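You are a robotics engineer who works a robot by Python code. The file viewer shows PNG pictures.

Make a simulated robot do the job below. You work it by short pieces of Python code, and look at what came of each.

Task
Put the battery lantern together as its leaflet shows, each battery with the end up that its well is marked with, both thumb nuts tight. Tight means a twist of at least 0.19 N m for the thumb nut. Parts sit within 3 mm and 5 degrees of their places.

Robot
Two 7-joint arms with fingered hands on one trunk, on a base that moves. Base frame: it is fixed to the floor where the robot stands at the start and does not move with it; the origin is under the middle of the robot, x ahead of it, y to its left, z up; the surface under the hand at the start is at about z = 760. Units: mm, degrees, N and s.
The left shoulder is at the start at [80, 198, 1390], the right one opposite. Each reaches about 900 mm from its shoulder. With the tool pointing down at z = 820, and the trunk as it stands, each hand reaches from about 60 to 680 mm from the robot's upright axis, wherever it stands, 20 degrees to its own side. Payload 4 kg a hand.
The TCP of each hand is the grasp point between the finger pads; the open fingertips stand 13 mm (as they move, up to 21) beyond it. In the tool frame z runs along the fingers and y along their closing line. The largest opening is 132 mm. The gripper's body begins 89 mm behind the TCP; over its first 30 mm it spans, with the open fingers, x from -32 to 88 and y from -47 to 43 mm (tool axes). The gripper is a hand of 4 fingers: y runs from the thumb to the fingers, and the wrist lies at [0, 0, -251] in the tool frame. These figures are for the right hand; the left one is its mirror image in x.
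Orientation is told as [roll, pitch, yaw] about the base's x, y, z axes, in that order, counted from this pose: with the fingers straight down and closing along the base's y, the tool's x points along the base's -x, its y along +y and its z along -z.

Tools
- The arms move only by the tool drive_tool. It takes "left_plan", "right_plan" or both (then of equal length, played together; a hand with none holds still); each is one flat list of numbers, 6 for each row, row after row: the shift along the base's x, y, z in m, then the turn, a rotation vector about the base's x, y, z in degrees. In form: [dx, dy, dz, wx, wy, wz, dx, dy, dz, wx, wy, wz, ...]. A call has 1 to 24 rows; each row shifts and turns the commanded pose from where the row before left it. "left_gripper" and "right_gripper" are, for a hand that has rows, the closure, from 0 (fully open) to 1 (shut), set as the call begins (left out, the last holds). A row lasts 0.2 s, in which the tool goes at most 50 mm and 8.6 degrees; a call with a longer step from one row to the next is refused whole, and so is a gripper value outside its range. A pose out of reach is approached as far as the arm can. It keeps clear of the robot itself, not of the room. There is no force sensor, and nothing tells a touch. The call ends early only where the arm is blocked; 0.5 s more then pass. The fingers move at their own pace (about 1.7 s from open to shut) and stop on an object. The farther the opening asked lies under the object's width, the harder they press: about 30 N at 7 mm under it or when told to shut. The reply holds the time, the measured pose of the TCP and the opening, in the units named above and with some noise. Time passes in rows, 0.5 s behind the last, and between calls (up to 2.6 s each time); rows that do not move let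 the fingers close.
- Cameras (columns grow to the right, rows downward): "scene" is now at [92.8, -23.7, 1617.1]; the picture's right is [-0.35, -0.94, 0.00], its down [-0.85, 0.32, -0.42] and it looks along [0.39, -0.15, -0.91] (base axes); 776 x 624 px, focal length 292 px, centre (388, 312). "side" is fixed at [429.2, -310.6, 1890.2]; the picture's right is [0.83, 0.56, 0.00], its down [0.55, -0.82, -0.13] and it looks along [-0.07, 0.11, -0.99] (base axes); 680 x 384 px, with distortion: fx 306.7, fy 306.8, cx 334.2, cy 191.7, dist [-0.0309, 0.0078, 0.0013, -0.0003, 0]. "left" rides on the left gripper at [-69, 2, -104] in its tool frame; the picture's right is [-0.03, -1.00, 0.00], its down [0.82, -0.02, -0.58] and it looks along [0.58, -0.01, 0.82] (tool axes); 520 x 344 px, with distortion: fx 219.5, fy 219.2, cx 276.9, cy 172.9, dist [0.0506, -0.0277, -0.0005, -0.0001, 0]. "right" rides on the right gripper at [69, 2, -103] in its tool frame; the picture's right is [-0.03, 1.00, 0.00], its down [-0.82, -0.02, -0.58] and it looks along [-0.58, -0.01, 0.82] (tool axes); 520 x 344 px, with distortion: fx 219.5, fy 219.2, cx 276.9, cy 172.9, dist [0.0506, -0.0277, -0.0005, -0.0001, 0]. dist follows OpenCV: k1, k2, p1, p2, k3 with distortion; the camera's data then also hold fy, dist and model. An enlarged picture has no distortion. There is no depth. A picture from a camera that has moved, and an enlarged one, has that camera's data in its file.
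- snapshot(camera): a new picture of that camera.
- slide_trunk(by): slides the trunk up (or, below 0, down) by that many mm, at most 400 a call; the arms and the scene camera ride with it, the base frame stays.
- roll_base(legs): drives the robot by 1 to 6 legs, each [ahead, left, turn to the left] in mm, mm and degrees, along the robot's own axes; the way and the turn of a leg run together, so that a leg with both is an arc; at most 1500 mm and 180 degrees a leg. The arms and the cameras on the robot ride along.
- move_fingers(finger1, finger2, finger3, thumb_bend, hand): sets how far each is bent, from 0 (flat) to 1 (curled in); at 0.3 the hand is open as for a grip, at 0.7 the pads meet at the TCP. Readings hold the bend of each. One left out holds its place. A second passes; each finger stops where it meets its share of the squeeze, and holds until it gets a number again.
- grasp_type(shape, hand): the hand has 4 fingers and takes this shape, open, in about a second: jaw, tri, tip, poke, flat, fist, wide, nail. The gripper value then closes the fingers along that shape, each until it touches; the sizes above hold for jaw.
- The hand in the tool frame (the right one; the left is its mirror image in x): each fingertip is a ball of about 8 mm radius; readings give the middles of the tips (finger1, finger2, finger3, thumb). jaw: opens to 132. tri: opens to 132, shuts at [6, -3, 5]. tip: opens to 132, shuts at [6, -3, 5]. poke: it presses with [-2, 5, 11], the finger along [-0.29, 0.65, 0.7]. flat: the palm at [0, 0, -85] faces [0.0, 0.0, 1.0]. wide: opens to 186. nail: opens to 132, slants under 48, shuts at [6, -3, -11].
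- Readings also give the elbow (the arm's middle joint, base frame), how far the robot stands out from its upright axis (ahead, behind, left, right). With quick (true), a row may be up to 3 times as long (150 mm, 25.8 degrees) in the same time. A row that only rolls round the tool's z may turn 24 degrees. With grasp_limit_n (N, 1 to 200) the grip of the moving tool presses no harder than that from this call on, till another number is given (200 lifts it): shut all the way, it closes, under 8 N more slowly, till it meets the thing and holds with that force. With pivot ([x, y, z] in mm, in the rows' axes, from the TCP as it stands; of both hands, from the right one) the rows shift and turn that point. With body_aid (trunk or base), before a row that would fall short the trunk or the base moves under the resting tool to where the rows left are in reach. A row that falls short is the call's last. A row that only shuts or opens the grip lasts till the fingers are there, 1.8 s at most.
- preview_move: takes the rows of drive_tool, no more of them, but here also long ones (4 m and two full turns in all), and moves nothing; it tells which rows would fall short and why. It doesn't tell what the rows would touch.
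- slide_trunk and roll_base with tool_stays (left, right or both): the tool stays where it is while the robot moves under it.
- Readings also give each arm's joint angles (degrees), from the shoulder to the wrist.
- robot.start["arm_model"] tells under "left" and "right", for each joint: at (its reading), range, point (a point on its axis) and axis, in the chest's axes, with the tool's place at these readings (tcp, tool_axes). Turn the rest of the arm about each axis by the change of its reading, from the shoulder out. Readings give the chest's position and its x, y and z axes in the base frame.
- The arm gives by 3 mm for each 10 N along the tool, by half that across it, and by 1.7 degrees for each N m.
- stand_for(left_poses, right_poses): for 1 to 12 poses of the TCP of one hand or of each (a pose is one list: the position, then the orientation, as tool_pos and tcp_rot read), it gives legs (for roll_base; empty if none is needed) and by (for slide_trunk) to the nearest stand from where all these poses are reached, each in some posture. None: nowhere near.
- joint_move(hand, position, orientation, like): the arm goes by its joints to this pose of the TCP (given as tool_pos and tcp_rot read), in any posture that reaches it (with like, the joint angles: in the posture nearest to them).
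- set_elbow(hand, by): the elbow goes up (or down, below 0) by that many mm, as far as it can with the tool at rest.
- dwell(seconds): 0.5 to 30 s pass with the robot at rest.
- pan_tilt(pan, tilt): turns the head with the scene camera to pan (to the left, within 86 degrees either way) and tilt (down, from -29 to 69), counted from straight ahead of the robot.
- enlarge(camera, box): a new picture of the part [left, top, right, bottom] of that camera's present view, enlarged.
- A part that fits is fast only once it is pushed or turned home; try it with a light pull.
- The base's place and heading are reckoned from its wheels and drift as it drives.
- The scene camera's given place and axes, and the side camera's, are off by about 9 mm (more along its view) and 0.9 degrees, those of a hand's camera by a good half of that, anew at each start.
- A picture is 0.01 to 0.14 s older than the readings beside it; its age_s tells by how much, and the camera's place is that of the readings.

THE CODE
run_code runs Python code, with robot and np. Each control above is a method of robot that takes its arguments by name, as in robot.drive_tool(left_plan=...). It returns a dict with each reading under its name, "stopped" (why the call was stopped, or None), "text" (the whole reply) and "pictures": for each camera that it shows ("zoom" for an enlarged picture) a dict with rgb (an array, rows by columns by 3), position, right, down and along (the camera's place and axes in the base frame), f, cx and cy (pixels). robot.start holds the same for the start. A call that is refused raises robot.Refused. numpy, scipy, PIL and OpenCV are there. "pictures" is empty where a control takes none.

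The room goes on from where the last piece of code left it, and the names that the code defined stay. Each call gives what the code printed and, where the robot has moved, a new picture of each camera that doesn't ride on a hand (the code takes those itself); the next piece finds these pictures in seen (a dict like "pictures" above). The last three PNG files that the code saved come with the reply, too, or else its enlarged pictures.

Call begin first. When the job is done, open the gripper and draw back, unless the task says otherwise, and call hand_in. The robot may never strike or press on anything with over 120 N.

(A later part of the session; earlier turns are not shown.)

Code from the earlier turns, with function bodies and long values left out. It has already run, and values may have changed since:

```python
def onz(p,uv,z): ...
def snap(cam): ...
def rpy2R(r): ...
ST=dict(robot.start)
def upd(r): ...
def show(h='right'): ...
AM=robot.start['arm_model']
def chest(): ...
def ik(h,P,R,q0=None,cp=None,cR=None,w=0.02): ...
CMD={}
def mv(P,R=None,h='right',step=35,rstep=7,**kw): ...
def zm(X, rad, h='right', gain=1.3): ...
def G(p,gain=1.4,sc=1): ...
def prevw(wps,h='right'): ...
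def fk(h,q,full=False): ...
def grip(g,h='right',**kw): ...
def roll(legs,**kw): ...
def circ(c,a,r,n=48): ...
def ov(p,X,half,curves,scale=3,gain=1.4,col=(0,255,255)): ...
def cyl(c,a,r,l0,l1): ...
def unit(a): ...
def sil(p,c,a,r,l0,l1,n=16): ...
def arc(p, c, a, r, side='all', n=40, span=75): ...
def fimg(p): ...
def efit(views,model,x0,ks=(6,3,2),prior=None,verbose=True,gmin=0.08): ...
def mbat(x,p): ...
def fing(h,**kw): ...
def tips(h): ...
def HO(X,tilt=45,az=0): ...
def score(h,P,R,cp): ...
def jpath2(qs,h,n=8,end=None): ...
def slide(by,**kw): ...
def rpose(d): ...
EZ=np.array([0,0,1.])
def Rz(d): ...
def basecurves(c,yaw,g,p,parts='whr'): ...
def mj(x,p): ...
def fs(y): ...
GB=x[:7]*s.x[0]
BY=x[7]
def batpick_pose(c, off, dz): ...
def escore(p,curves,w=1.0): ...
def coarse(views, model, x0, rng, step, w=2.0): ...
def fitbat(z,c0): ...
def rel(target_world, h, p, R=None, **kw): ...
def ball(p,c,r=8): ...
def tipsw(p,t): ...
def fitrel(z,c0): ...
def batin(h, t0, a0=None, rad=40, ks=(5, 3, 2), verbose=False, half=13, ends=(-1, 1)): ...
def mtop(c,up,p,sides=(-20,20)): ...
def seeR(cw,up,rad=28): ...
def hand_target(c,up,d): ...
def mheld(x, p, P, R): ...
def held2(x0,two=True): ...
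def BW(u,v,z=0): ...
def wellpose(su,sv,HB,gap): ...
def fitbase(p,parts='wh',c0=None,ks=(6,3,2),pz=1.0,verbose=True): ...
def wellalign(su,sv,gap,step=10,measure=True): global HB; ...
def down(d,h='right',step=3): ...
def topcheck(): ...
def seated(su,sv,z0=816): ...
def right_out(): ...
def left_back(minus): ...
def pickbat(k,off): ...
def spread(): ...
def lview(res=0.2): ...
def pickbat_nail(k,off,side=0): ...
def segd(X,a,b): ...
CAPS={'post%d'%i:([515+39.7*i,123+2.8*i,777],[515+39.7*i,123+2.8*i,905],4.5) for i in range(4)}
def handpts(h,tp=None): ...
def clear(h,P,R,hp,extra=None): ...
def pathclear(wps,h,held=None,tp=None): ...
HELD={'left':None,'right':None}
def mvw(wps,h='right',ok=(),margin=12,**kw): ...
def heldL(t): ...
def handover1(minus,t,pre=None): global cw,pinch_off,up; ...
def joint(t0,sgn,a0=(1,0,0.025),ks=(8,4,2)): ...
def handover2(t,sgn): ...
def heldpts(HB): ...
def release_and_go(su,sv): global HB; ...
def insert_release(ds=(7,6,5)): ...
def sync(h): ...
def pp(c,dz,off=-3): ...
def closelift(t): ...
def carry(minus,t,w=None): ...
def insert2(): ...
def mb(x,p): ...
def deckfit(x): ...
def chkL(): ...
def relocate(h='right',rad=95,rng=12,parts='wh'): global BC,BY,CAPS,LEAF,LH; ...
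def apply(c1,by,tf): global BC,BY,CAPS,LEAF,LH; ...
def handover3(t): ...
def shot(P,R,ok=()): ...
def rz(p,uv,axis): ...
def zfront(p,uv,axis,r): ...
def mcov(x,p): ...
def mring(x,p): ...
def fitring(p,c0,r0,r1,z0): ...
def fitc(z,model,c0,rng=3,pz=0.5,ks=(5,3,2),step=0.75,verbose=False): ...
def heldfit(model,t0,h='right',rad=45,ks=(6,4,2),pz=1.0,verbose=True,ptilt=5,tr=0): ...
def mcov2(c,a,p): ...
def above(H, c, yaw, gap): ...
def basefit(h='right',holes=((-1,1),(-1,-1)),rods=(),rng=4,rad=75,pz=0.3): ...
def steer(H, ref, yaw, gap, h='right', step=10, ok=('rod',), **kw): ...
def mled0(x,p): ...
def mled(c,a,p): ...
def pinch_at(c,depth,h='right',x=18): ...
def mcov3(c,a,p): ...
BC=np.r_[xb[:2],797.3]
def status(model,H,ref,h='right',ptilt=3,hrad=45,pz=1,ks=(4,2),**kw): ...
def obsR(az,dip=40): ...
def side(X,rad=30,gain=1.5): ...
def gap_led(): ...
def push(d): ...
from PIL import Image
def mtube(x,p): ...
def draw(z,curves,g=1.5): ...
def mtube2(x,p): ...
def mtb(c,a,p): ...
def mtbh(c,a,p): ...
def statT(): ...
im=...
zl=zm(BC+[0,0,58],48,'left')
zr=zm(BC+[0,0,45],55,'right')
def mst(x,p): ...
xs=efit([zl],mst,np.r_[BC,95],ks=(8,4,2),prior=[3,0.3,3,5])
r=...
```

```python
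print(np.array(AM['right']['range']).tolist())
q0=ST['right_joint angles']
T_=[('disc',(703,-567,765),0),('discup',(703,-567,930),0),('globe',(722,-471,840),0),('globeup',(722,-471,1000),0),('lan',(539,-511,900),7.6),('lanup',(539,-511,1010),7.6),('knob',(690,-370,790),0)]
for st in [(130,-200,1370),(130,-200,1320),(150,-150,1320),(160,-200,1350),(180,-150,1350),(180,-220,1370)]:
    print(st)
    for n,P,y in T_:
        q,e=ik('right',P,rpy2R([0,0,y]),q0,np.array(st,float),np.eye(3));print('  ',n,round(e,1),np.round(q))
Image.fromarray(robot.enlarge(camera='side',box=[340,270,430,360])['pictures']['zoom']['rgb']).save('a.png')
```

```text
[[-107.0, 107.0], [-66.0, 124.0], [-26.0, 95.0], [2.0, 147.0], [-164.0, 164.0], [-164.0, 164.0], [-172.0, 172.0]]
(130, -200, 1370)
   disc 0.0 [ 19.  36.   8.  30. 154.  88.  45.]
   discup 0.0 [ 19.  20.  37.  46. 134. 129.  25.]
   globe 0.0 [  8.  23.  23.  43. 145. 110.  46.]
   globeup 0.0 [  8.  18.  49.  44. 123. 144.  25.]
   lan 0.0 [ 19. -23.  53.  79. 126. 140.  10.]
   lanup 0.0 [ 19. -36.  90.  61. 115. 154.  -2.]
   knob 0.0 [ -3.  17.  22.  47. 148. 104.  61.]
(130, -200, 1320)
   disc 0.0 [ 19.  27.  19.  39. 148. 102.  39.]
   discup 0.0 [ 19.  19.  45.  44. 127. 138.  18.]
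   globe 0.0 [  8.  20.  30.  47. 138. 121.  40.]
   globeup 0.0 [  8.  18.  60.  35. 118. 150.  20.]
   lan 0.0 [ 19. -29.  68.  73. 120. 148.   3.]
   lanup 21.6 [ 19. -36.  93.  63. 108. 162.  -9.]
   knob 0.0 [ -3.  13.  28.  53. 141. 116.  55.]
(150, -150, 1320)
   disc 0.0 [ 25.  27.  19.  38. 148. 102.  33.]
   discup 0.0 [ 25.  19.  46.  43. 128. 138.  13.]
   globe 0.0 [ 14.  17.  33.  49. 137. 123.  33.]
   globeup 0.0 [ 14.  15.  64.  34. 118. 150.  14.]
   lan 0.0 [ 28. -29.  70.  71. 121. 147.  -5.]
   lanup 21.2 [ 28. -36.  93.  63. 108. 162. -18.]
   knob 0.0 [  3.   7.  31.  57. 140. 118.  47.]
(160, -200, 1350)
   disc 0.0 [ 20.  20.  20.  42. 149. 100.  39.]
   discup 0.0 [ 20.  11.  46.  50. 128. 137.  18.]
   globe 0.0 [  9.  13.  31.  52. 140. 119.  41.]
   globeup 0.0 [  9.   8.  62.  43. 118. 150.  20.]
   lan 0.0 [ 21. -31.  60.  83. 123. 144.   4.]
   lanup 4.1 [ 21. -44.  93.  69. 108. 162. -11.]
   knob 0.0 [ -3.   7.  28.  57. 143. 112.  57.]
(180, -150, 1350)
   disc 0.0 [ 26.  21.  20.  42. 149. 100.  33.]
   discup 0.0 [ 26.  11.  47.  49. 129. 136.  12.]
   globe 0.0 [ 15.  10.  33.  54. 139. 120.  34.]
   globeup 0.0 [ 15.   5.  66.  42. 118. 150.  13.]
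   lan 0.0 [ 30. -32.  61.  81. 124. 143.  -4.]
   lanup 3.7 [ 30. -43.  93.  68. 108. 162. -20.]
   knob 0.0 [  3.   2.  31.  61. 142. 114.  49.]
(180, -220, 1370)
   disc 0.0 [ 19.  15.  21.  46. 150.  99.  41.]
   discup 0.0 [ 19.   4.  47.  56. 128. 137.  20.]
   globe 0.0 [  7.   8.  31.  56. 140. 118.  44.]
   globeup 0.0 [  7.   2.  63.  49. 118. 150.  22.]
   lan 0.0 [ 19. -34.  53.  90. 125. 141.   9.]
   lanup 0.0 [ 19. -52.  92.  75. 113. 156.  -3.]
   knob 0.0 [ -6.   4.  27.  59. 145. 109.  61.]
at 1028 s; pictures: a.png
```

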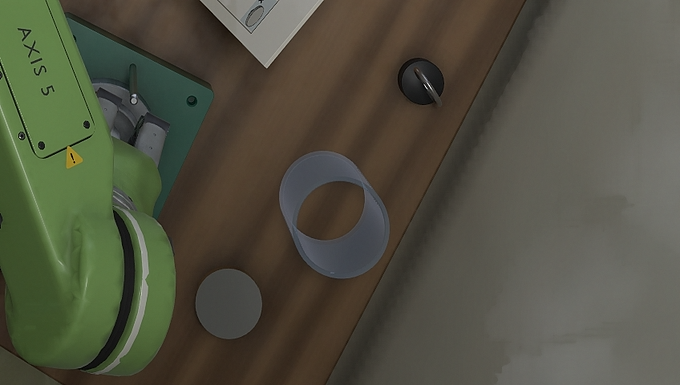

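```python
print(prevw([((266,-55,870),None)],'left'))
q,e=ik('left',(266,-55,870),CMD['left'][1]);print(q,e)
cp,cR=chest();print(np.round(fk('left',q,True)[2]@cR.T+cp))
for P_,az in [((400,-330,870),-52),((390,-300,870),-55)]:
    P2=np.array(P_)-[119,-180,0]
    print(P_,prevw([((266,-55,870),None),(P2,obsR(az,38))],'left'));q2,e=ik('left',P2,obsR(az,38),q);print(q2,e)
    print({k:round(v) for k,v in clear('left',np.array(P_,float),obsR(az,38),handpts('left')).items() if v<80})
Image.fromarray(snap('left')['rgb']).save('a.png')
```

```text
every row is in reach
[ -34.6  -55.4   24.5  110.5   48.4  -42.9 -128. ] 0.0238755236098373
[[  91.  176. 1474.]
 [  91.  176. 1374.]
 [ -23.  255. 1278.]
 [ -69.  286. 1116.]
 [   5.  236. 1063.]
 [ 173.  120. 1025.]
 [ 199.   71.  982.]]
(400, -330, 870) every row is in reach
[-68.2 -38.4  21.1 105.5  -8.6 -45.3 -52.1] 0.04595128232952612
{'leaflet': 40}
(390, -300, 870) every row is in reach
[-63.6 -45.   22.1 108.2  -1.9 -39.5 -64.5] 0.05189733402351703
{'leaflet': 49}
at 1028 s; pictures: scene, side, a.png
```

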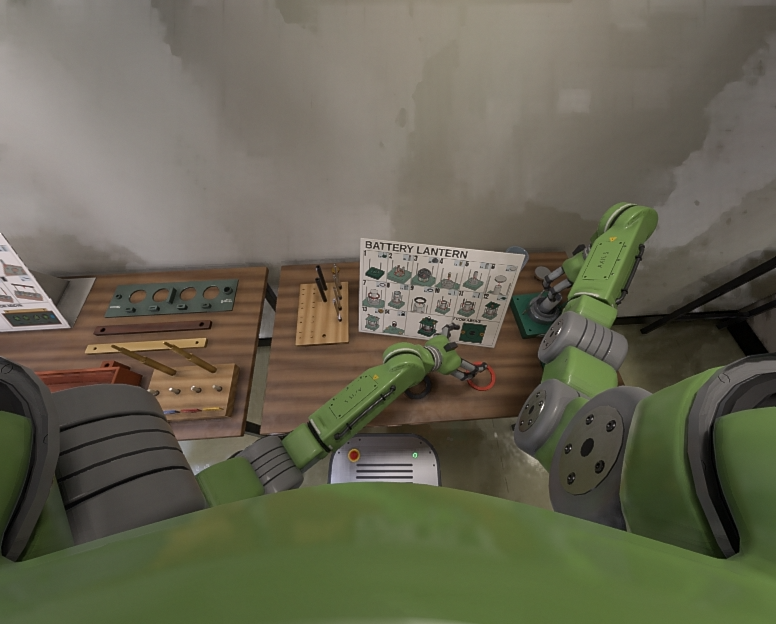

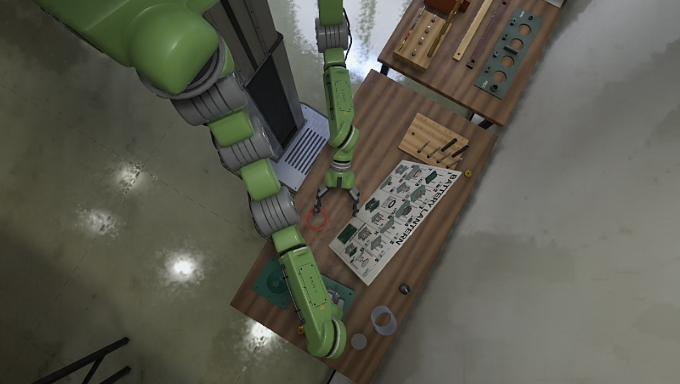

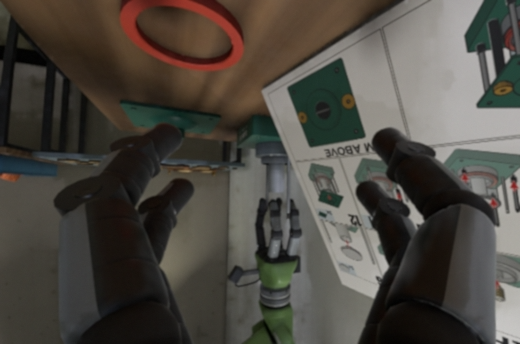

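```python
mvw([(CMD['right'][0]*[1,1,0]+[0,0,1000],[0,0,BY])],ok=('rod',),step=20)
mvw([((500,-440,1000),None)],step=25)
mvw([((271,-120,875),obsR(-55,38))],'left',step=20)
show('left');show('right')
Image.fromarray(snap('left')['rgb']).save('a.png')
```

```text
left pos [ 272.3 -119.   875.3] rot [  0.1  51.7 124.9] open 104.6 q [-62.3 -49.4  29.9 104.3   0.1 -39.  -67.3] t 1033.0
right pos [ 500.9 -439.   999.2] rot [-0.2  0.3  7.6] open 42.2 q [ 28.3   1.   64.5  46.6 120.3 147.   -5.3] t 1033.0
at 1033 s; pictures: scene, side, a.png
```

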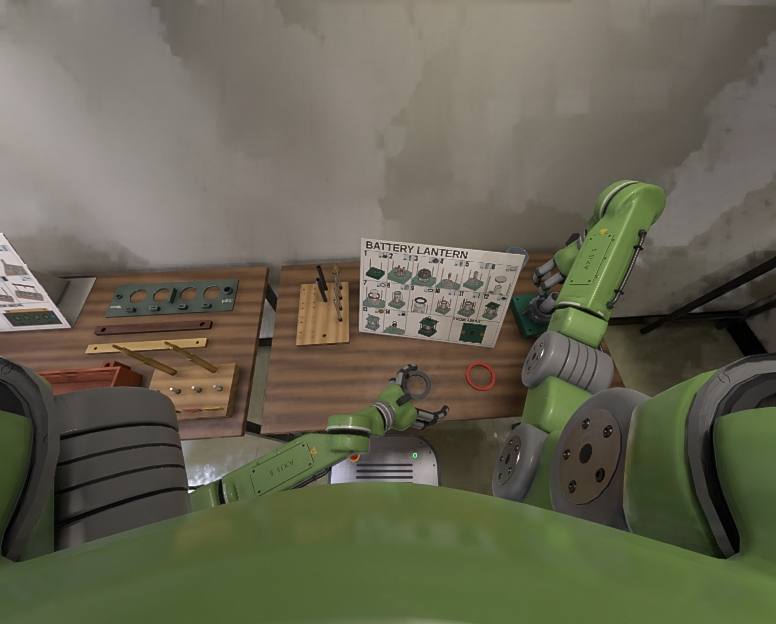

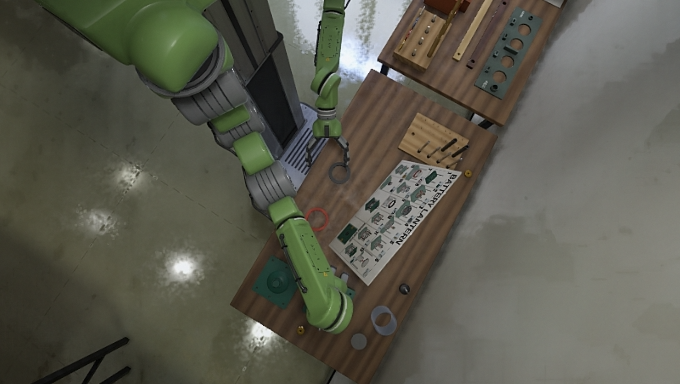

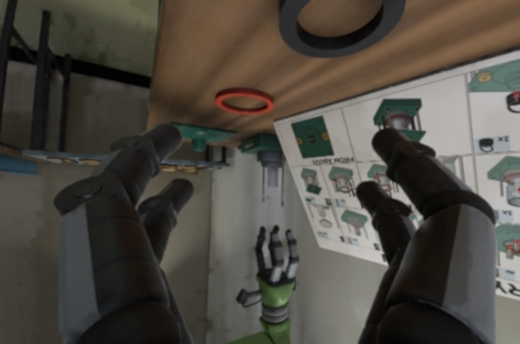

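```python
i1=side((317,-109,765),50,2.2) if False else G(zm((317,-115,765),45,'left'),2.2)[::-1,::-1]
i2=G(zm((346,-298,763),32,'left'),1.4)[::-1,::-1]
Image.fromarray(np.hstack([i1,i2])).resize((1560,516)).save('a.png')
for h in('left','right'):
    print(h,{k:round(v) for k,v in pathclear([(CMD[h][0]+[119,-180,0],None)],h).items() if v<90})
roll([[119,-180,0]])
show('left');show('right')
```

```text
left {'leaflet': 52, 'table': 88}
right {'leaflet': 36, 'rod+1': 48, 'rod-1': 48}
base [ 10.5 -21.9   0.3] -> [127.4, -198.9, 0.2] None
left pos [ 390.9 -295.7  875.9] rot [  0.1  51.7 124.9] open 104.6 q [-62.2 -49.4  29.9 104.2   0.4 -38.8 -67.7] t 1036.3
right pos [ 617.8 -618.2  999.5] rot [-0.1  0.3  7.5] open 42.2 q [ 28.3   1.   64.5  46.6 120.3 147.   -5.3] t 1036.3
at 1036 s; pictures: scene, side, a.png
```

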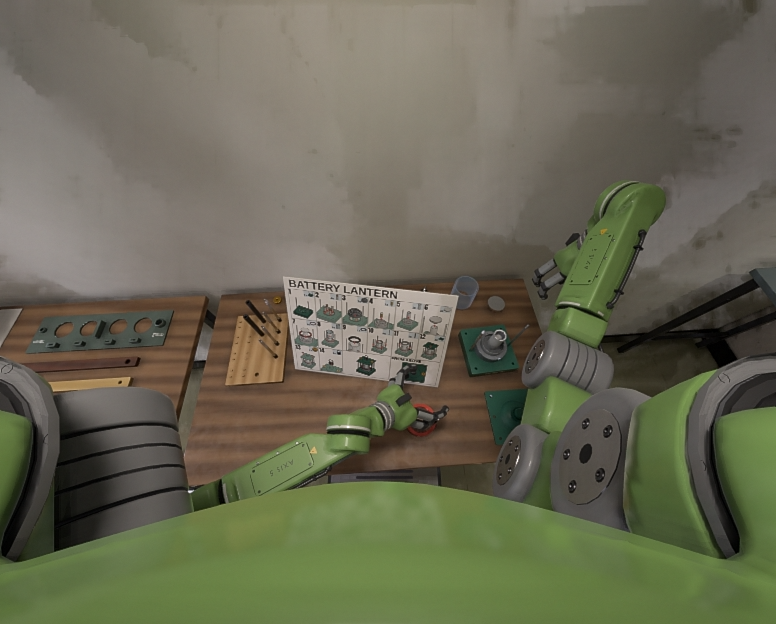

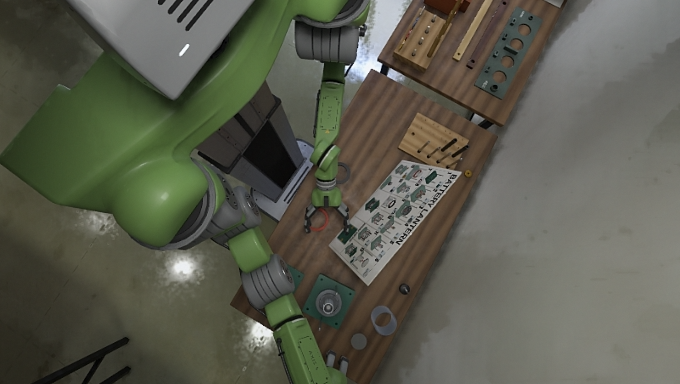

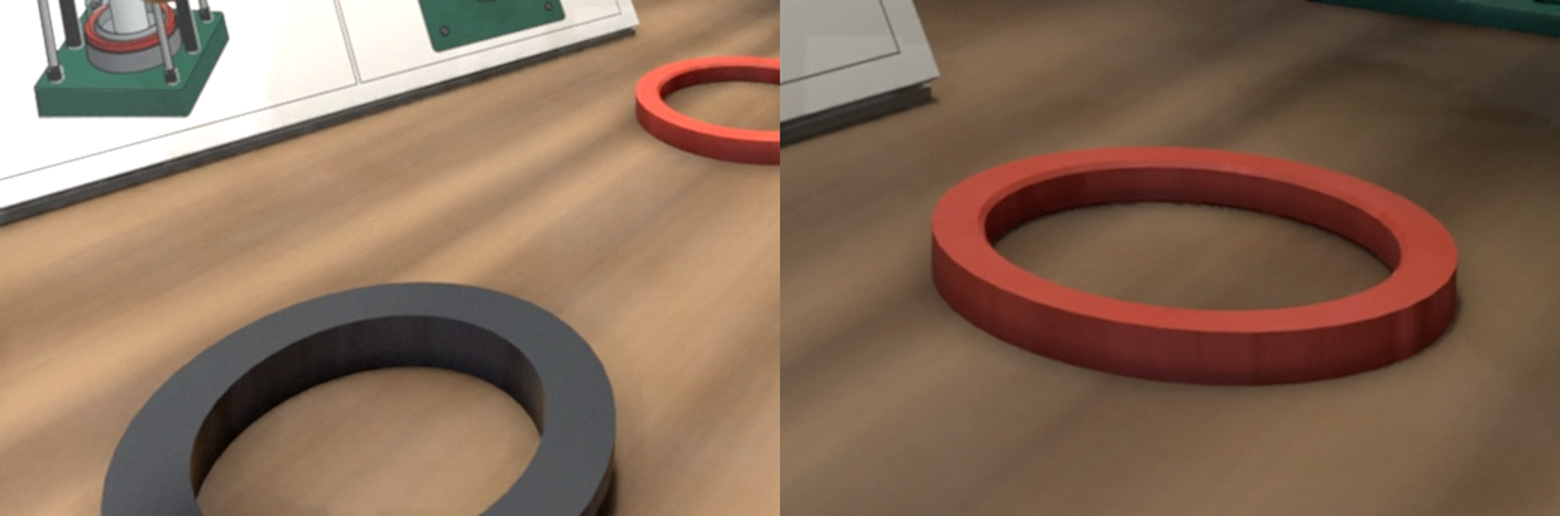

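```python
grip(0.4)
mvw([((560,-515,985),None)],step=25);upd(robot.dwell(seconds=0.5))
def reloc2(rng=10,h='right'):
    z=zm(BC,100,h)
    def m(x,p):
        o=[circ(x[:3]+Rz(x[3])@[-GB[3],b*GB[3],0],EZ,GB[4],24) for b in(1,-1)]
        o+=[arc(p,x[:3]+[0,0,0],EZ,44,'near',span=50)]
        return o
    x=coarse([z],m,np.r_[BC,BY],{0:rng,1:rng},1.0,w=1.2);x=efit([z],m,x,ks=(3,2),prior=[9,9,0.2,2])
    dy=x[3]-BY;M=Rz(dy);c0=BC.copy();c1=np.r_[x[:2],BC[2]]
    tf=lambda X:(np.array(X,float)-c0)@M.T+c1
    print('shift',c1-c0,round(dy,2));return c1,x[3],tf,draw(z,m(x,z))
c1,by,tf,im=reloc2()
Image.fromarray(np.hstack([im,side(BC+[0,0,70],75)])).resize((1560,516)).save('a.png')
```

```text
fit [ 536.62 -506.59  797.3     7.52] med 0.18 ok 0.74
shift [-2.1  4.8  0. ] -0.09
at 1040 s; pictures: scene, side, a.png
```

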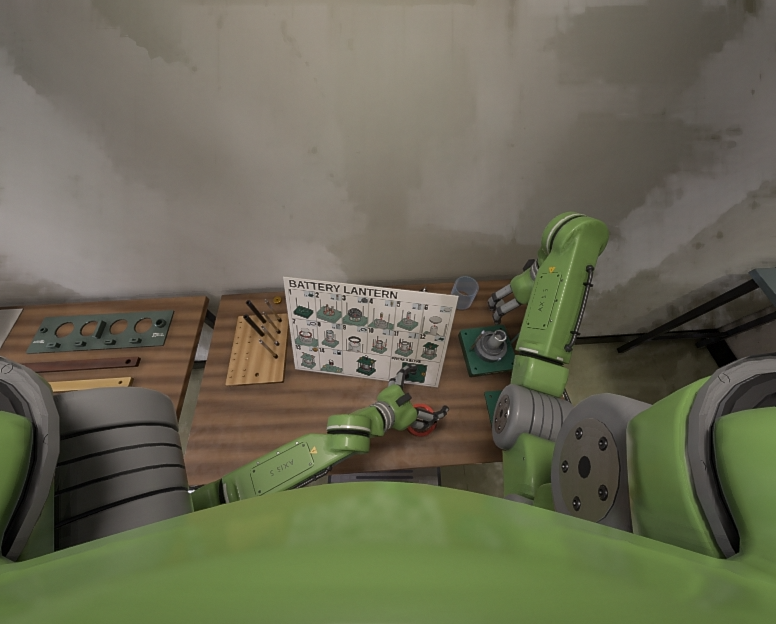

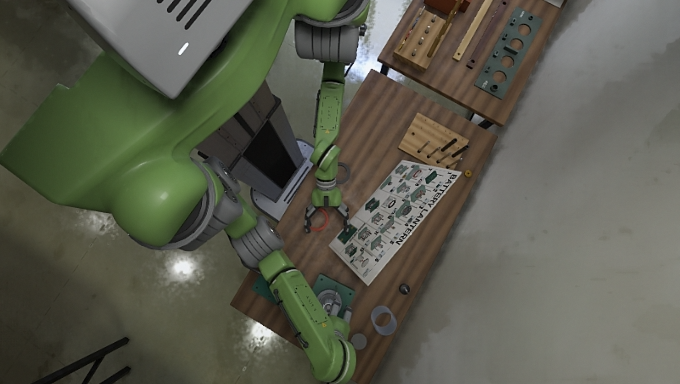

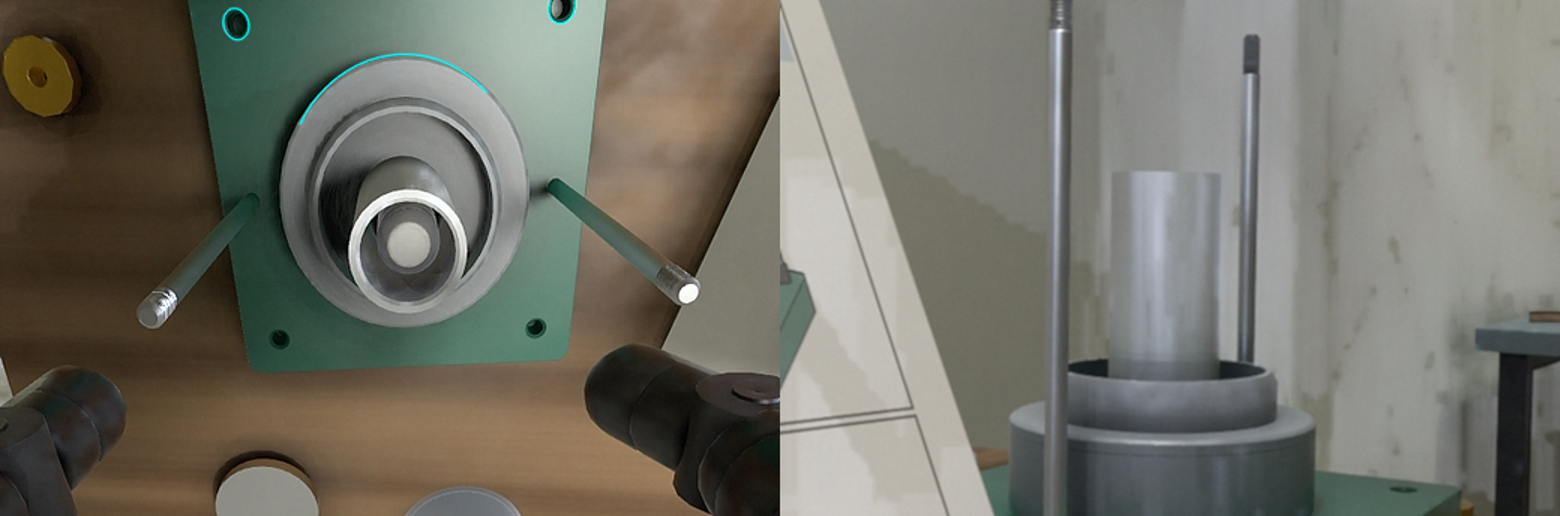

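```python
apply(c1,by,tf)
DC=tf((703,-567,776));GC=tf((722,-471,848))
vd=[zm(DC,40)];vg=[zm(GC-[0,0,40],70)]
mvw([((640,-540,975),None),((655,-560,900),[0,0,20])],step=25);upd(robot.dwell(seconds=0.5))
vd.append(zm(DC,36));vg.append(zm(GC-[0,0,40],70))
Image.fromarray(np.vstack([np.hstack([G(v,1.5) for v in vd]),np.hstack([G(v,1.5) for v in vg])])).resize((1560,1032)).save('a.png')
for y in(20,50,80,97):print(y,{k:round(v) for k,v in clear('right',DC+[0,0,1],rpy2R([0,0,y]),handpts('right')).items() if v<90})
```

```text
20 {'wall': 69, 'table': 1, 'globe': 3, 'rod-1': 73}
50 {'wall': 64, 'table': 1, 'globe': 25}
80 {'wall': 59, 'table': 1, 'globe': 41, 'rod-1': 90}
97 {'wall': 61, 'table': 1, 'globe': 35}
at 1043 s; pictures: scene, side, a.png
```

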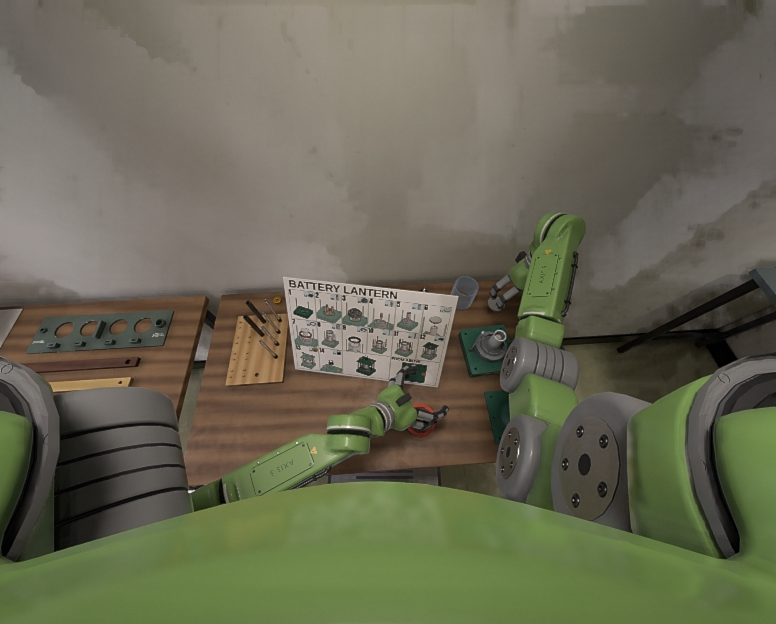

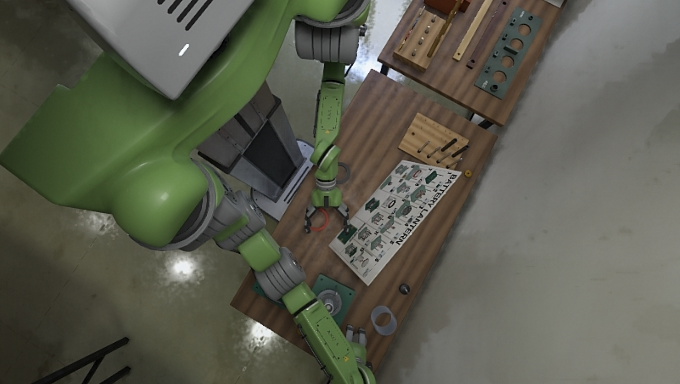

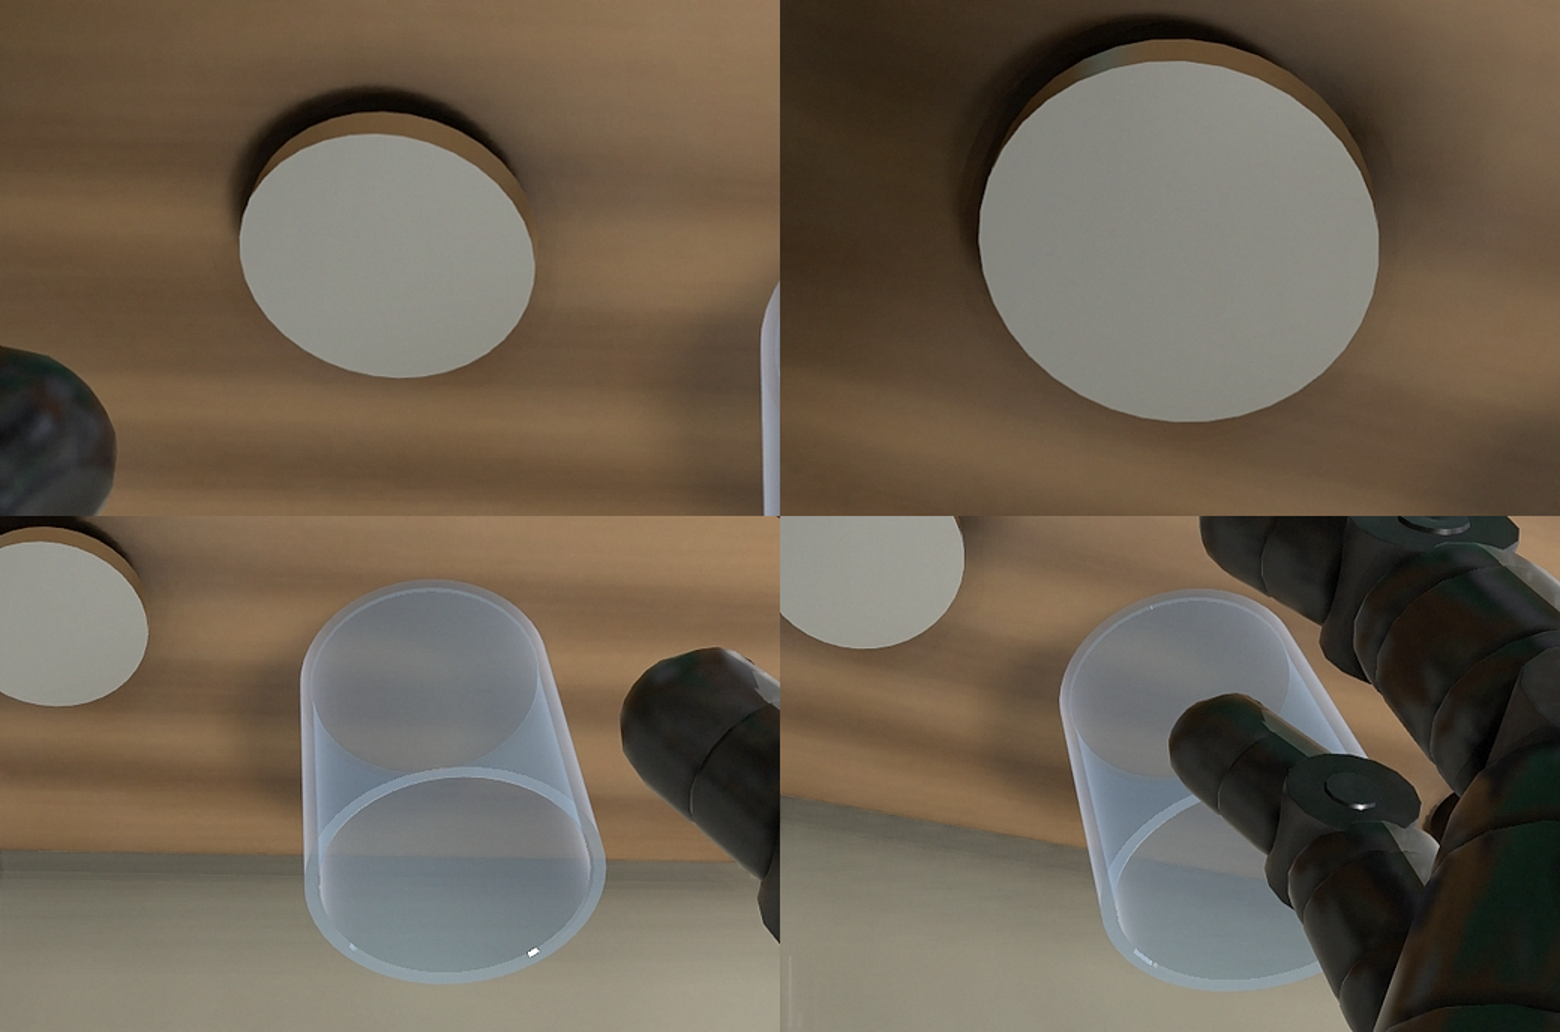

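```python
mvw([((690,-570,890),[0,0,75]),((698,-565,830),None)],step=20);upd(robot.dwell(seconds=0.5));show('right')
vd.append(zm(DC,36));vg.append(zm(GC-[0,0,40],70))
def md(x,p): return [circ(x[:3],EZ,x[3]),arc(p,x[:3]-[0,0,x[4]],EZ,x[3],'near',span=50)]
d0=onz(vd[1],((1180-780)/1.5,241/1.5),776);print(d0)
xd=efit(vd,lambda x,p:md(x,p)[:1],np.r_[d0,26,6],ks=(25,12,6,3),prior=[9,9,9,9,1]);xd=efit(vd,md,xd,ks=(8,4,2),prior=[9,9,9,9,3])
def mg(x,p):
    c=np.array(x[:3]);return [circ(c,EZ,x[3]),arc(p,c-[0,0,x[4]],EZ,x[3],'near',span=70)]+sil(p,c,EZ,x[3],-x[4]+5,-5,8)+[arc(p,c,EZ,x[5],'near',span=50)]
g0=onz(vg[0],(455/1.5,(875-516)/1.5),850);print(g0)
xg=efit([vg[0]],mg,np.r_[g0,35,90,32],ks=(10,6,3),prior=[9,9,1,3,1,3])
Image.fromarray(np.vstack([np.hstack([draw(v,md(xd,v)) for v in vd]),np.hstack([draw(v,mg(xg,v)) for v in vg])])).save('a.png')
```

```text
right pos [ 700.  -565.5  830.2] rot [-0.1  0.  74.9] open 78.7 q [ 19.2  23.2  28.   33.  148.7 101.3 -35.3] t 1046.0
[ 697.8 -561.6  776. ]
fit [ 697.34 -561.65  782.09   27.01    6.  ] med 0.48 ok 1.0
fit [ 697.32 -561.69  782.14   27.      7.95] med 0.42 ok 0.97
[ 715.4 -454.2  850. ]
fit [ 718.78 -453.88  849.89   36.71   83.4    33.54] med 0.13 ok 0.99
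at 1046 s; pictures: scene, side, a.png
```

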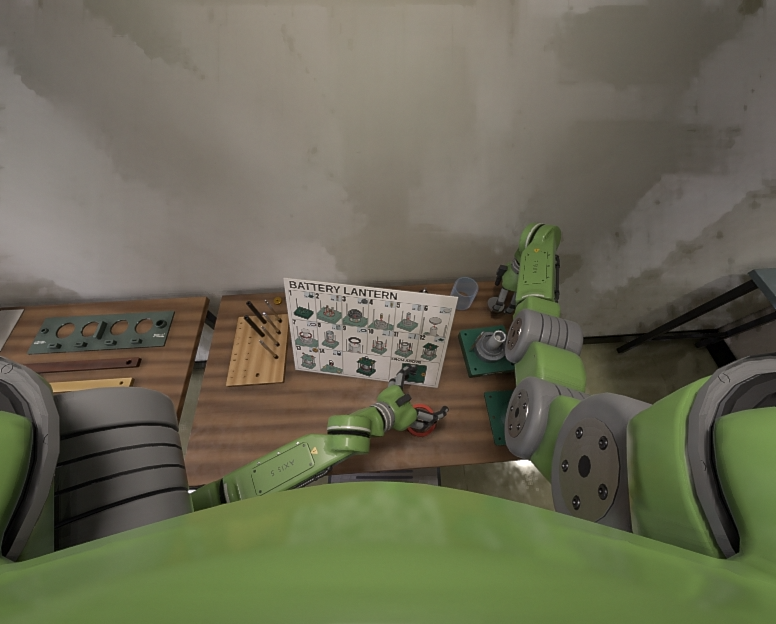

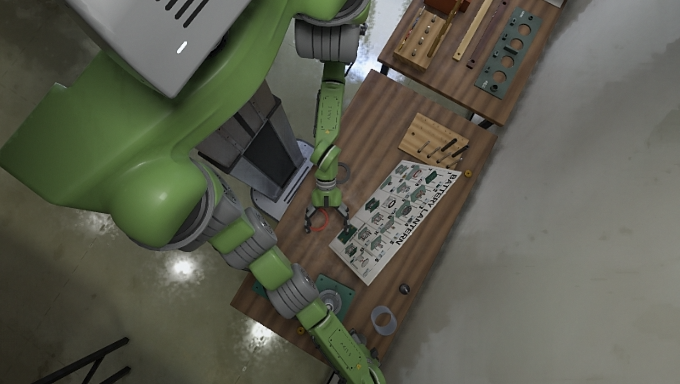

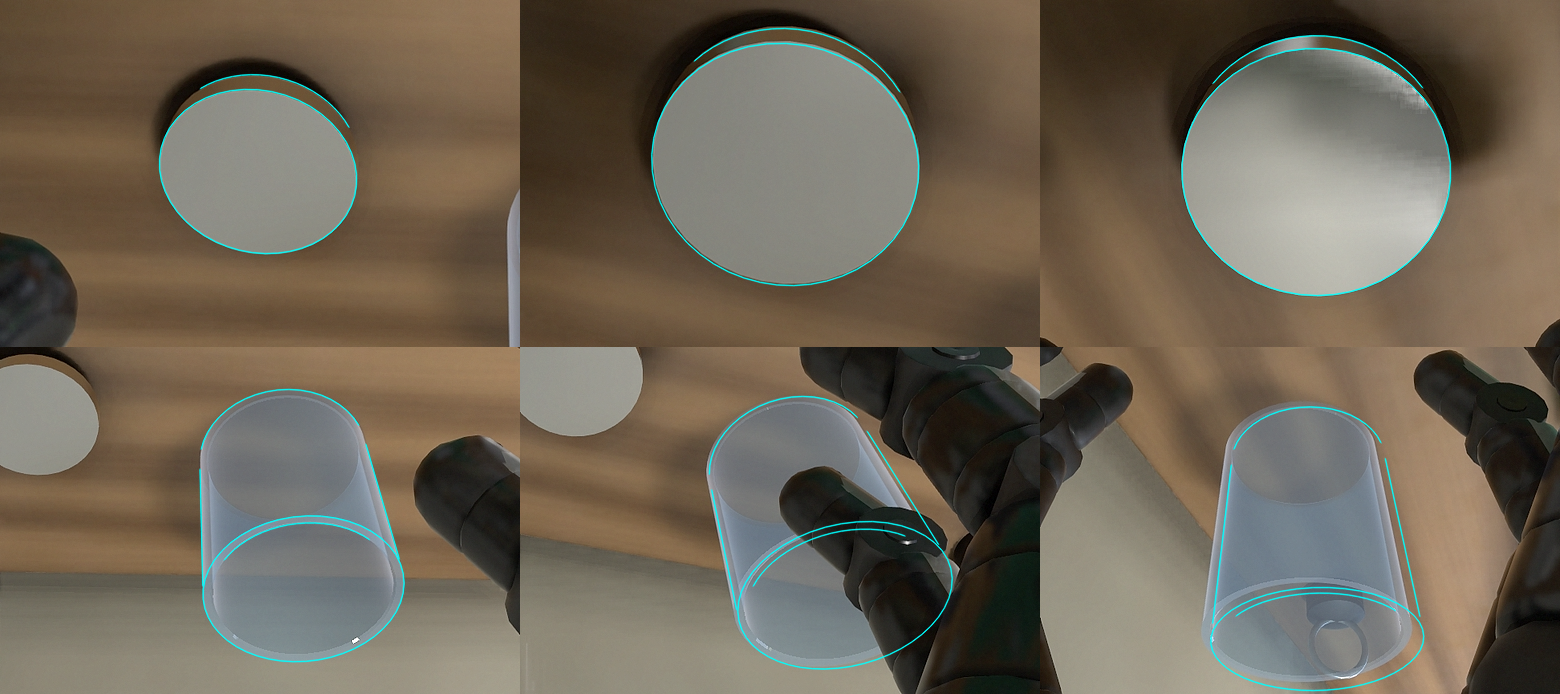

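```python
xg=efit([vg[0],vg[2]],mg,[723,-453,845,37,84,33.8],ks=(12,8,4,2),prior=[9,9,9,3,9,3])
CAPS['globe']=(np.array([xg[0],xg[1],780]),np.array([xg[0],xg[1],825]),40)
DC=xd[:3].copy()
def mdisc(c,a,p): return [circ(c,a,27),arc(p,c-unit(a)*8,a,27,'near',span=25)]
grip(0.5);upd(robot.dwell(seconds=0.5));print(ST['right_fingertips'])
z=zm(DC,36);c=fitc(z,mdisc,DC,rng=1.5,pz=0.2,verbose=True)
rel([c[0],c[1],800],'right',z,step=10);upd(robot.dwell(seconds=0.5))
z=zm(DC,40);c=fitc(z,mdisc,DC,rng=1.5,pz=0.2,verbose=True)
rel([c[0],c[1],782.5],'right',z,step=6);upd(robot.dwell(seconds=0.5));show('right')
z=zm(DC,45);c=fitc(z,mdisc,DC,rng=1.5,pz=0.2,verbose=True);print(c-z['P'])
Image.fromarray(np.hstack([draw(vg[0],mg(xg,vg[0])),draw(vg[2],mg(xg,vg[2])),draw(z,mdisc(c,EZ,z))])).save('a.png')
```

```text
fit [ 722.81 -452.74  845.65   37.37   84.9    34.27] med 0.16 ok 0.99
[[17.7, 40.8, 4.5], [-18.1, 41.5, 5.1], [-18.3, -41.3, 5.5], [18.4, -41.1, 5.1]]
fit [ 697.36 -561.7   782.26] med 0.22 ok 1.0
fit [ 697.   -562.04  780.75] med 0.09 ok 1.0
right pos [ 697.7 -561.   784.2] rot [-0.1  0.  74.9] open 66.7 q [ 18.8  27.5  19.8  30.5 152.3  92.9 -31.3] t 1050.6
fit [ 696.7  -561.54  781.73] med 0.05 ok 1.0
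[ 0.3 -0.  -2. ]
at 1051 s; pictures: scene, side, a.png
```

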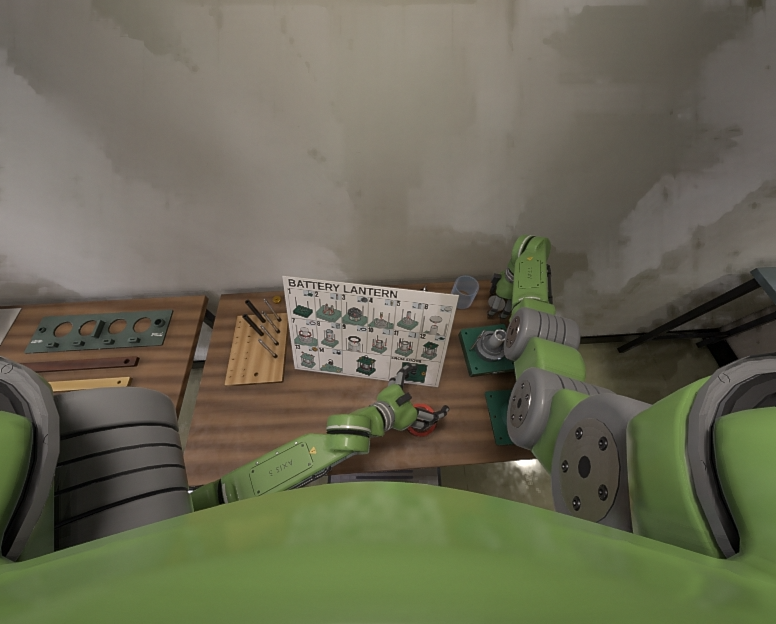

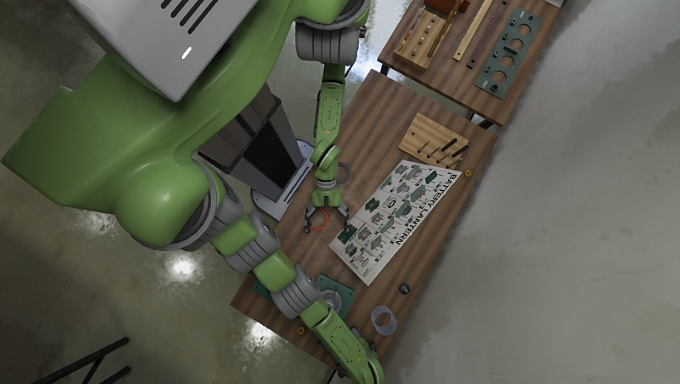

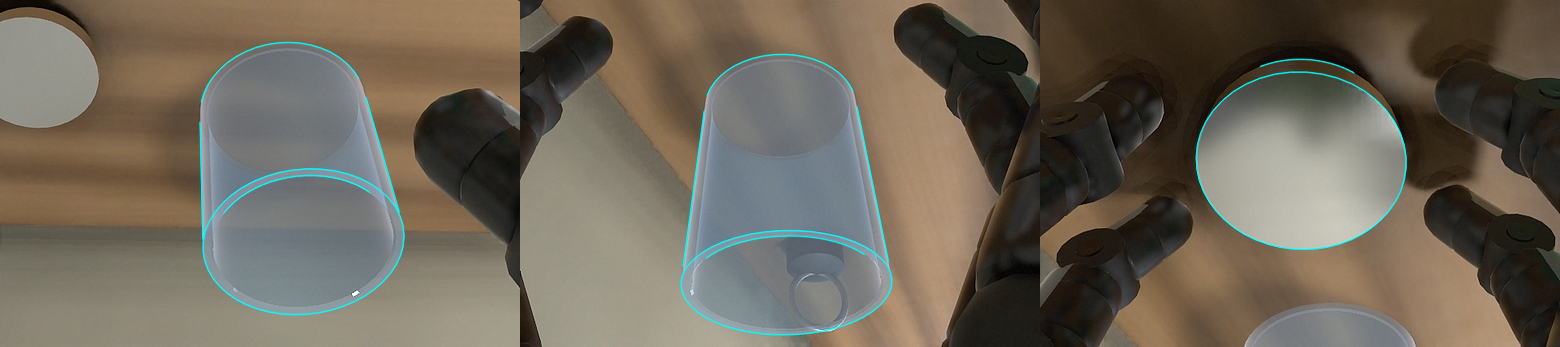

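```python
mv(CMD['right'][0]+[0.3,0,-1.5]);upd(robot.dwell(seconds=0.5))
Hd0,z,i0=heldfit(mdisc,z['R'].T@(c-z['P'])+[0,0,-1.5],rad=45,pz=1,ptilt=0.3)
grip(1.0,grasp_limit_n=7);upd(robot.dwell(seconds=1.5));grip(1.0,grasp_limit_n=10);upd(robot.dwell(seconds=0.5));print(ST['right_fingertips'],ST['right_opening'])
Hd1,z,i1=heldfit(mdisc,Hd0,rad=45,pz=1,ptilt=2)
mv(CMD['right'][0]+[0,0,20],step=5);upd(robot.dwell(seconds=1))
Hd,z,i2=heldfit(mdisc,Hd1,rad=45,pz=1,ptilt=2)
Image.fromarray(np.hstack([i0,i1,i2])).save('a.png')
```

```text
held [-0.26  0.63  0.22 -0.   -0.02] 1.97
[[18.5, 27.1, 5.1], [-17.9, 27.4, 4.3], [-17.9, -26.3, 5.5], [18.2, -25.2, 4.9]] 35.9
held [-0.48  0.6  -0.26  0.57  0.01] 2.05
held [-0.46  0.6  -0.27  0.65 -0.08] 2.22
at 1058 s; pictures: scene, side, a.png
```

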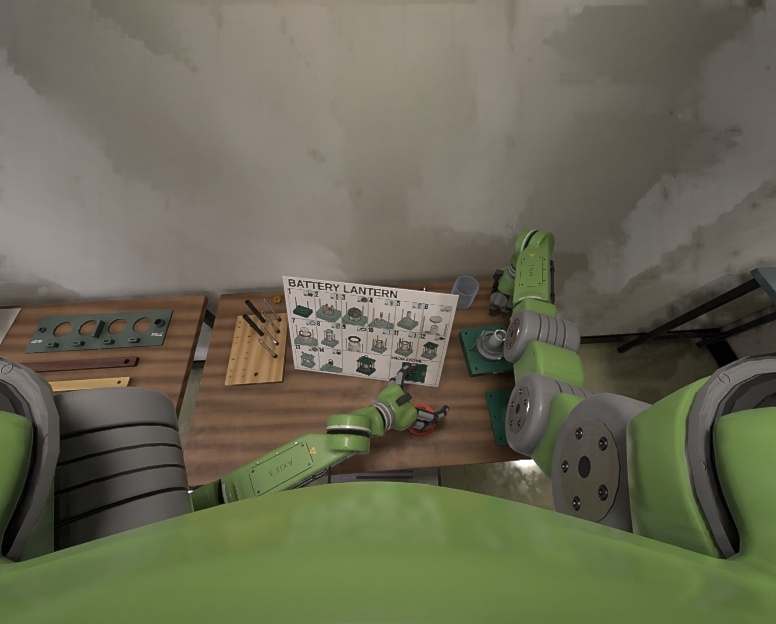

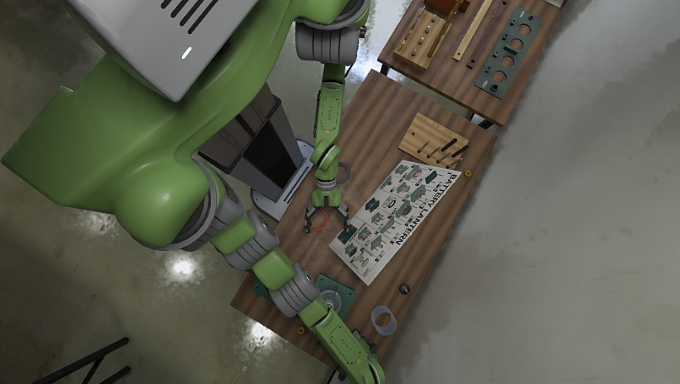

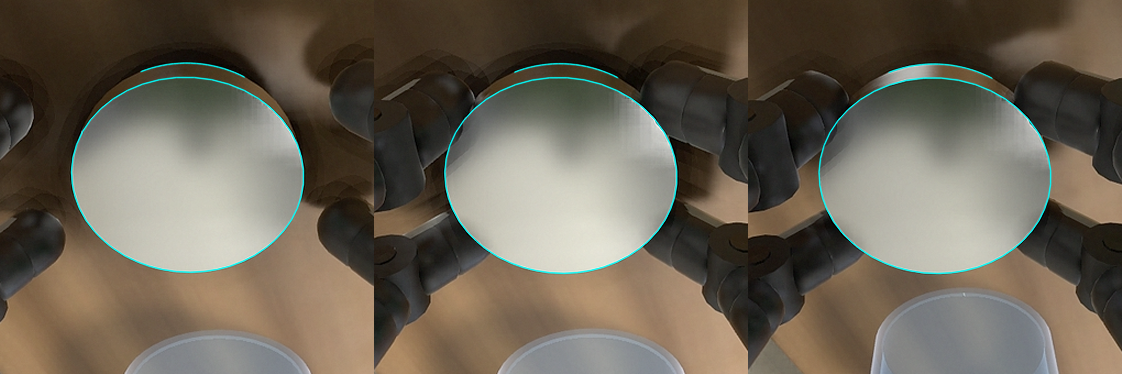

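```python
HELD['right']=np.array([[0,0,8,14],[15,0,4,12],[-15,0,4,12],[0,15,4,12],[0,-15,4,12]],float)
w=[((695,-562,880),None),((650,-545,975),[0,0,30]),((BC[0],BC[1],975),[0,0,BY])]
mvw(w,step=18);upd(robot.dwell(seconds=0.5));show('right')
Hd1,z,i2=heldfit(mdisc,Hd,rad=45,pz=1,ptilt=2)
Hd=Hd1.copy();Hd[3:]*=0.5
im=steer(Hd,np.array([0,0,102]),BY,20,step=10)
im,cur,i2=status(mdisc,Hd,np.array([0,0,102]))
Image.fromarray(np.hstack([im,side(BC+[0,0,100],35)])).resize((1560,516)).save('a.png')
```

```text
right pos [ 539.1 -506.8  976.3] rot [0.  0.3 7.4] open 36.8 q [ 18.6 -30.6  74.2  70.3 116.9 151.3   1.1] t 1062.9
held [-0.4   0.34 -0.4   0.37 -0.22] 1.53
base seen at [-0.5  0.2  0. ] part rel. seat [ 2.4 -0.2 77.3]
rel. seat [-0.5  0.4 19.2] in-hand change [-0.1 -0.1  0.2 -0.7 -0.2] cmd-meas [-0.4  0.7 -0.3]
at 1065 s; pictures: scene, side, a.png
```

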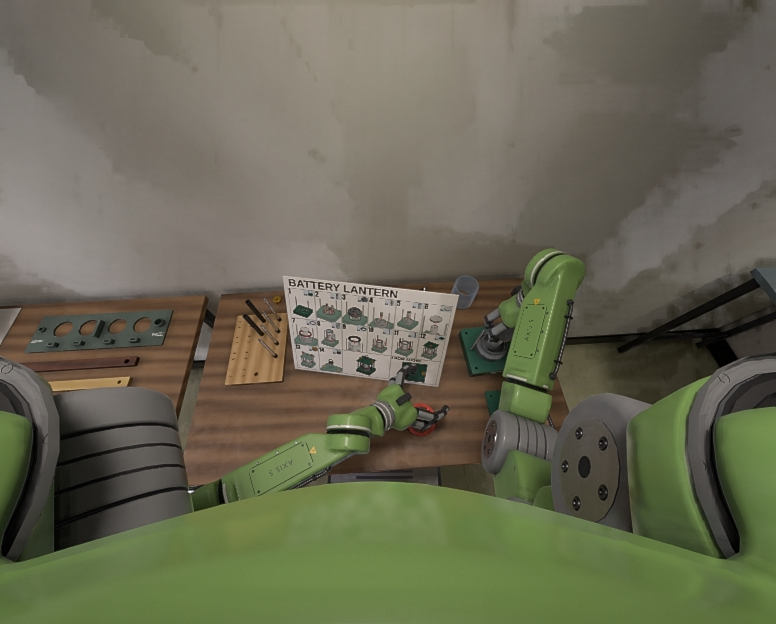

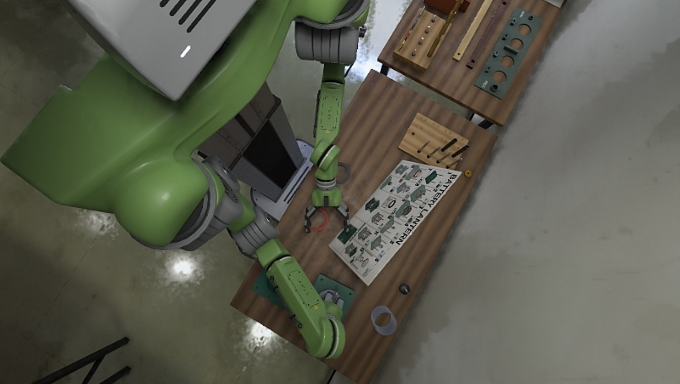

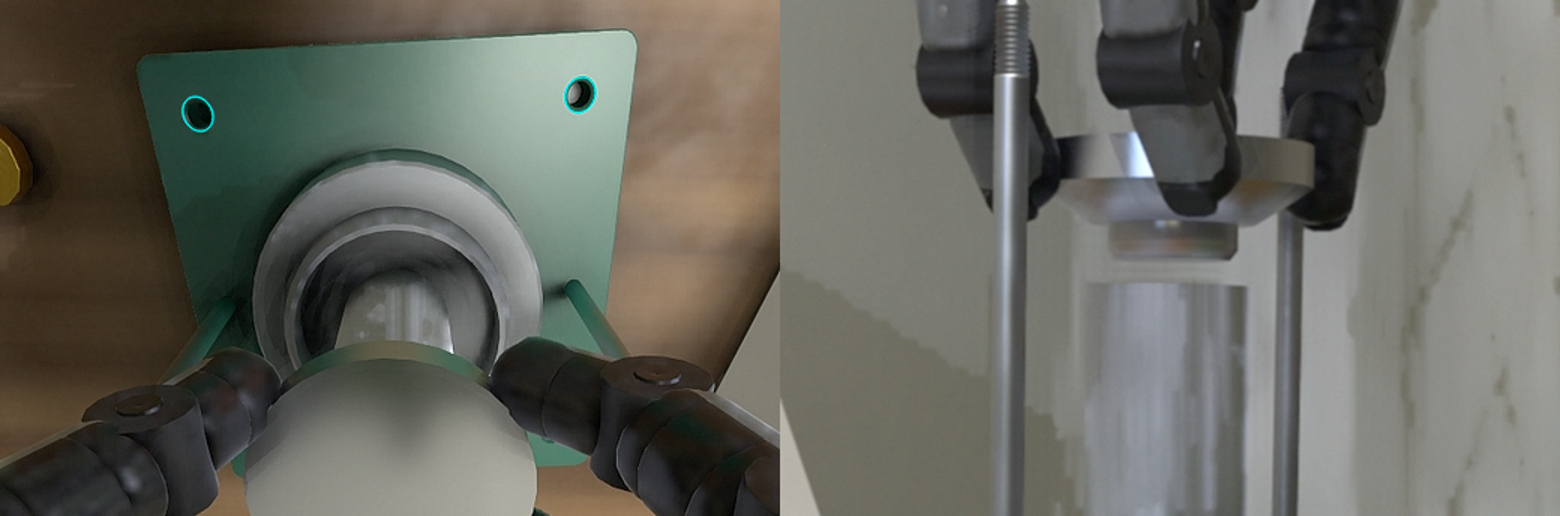

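```python
zr=zm(BC+[0,0,80],30);zl=zm(BC+[0,0,95],28,'left')
ct=zr['P']+zr['R']@Hd[:3]
def lat(z,r,z0,z1,c0,ks=(8,4,2)):
    # sideways place of an upright cylinder in one view
    v=np.array(c0)-z['position'];n=unit(np.cross(v,EZ))
    m=lambda x,p:sil(p,np.array([c0[0],c0[1],0])+n*x[0],EZ,x[1],z0,z1,10)
    x=efit([z],m,[0,r],ks=ks,prior=[9,0.5],verbose=False);return x,n,m(x,z)
xa,n1,ca=lat(zl,15.75,BC[2]+75,BC[2]+92,ct);xb_,_,cb=lat(zl,12.4,ct[2]-20.5,ct[2]-17,ct,ks=(10,4,2))
xc,n2,cc=lat(zr,15.75,BC[2]+55,BC[2]+80,ct)
print('left view: tube',xa,'stub',xb_,n1,'| right view: tube',xc,n2)
dd=np.linalg.solve(np.array([n1[:2],n2[:2]]),[xa[0]-xb_[0],xc[0]]);print('move',dd)
Image.fromarray(np.hstack([draw(zr,cc),draw(zl,ca+cb)[::-1,::-1]])).resize((1560,516)).save('a.png')
```

```text
left view: tube [-0.5 13.8] stub [-1.  12.4] [-0.8 -0.6  0. ] | right view: tube [ 0.8 15.7] [ 0. -1.  0.]
move [-0.1 -0.8]
at 1065 s; pictures: a.png
```

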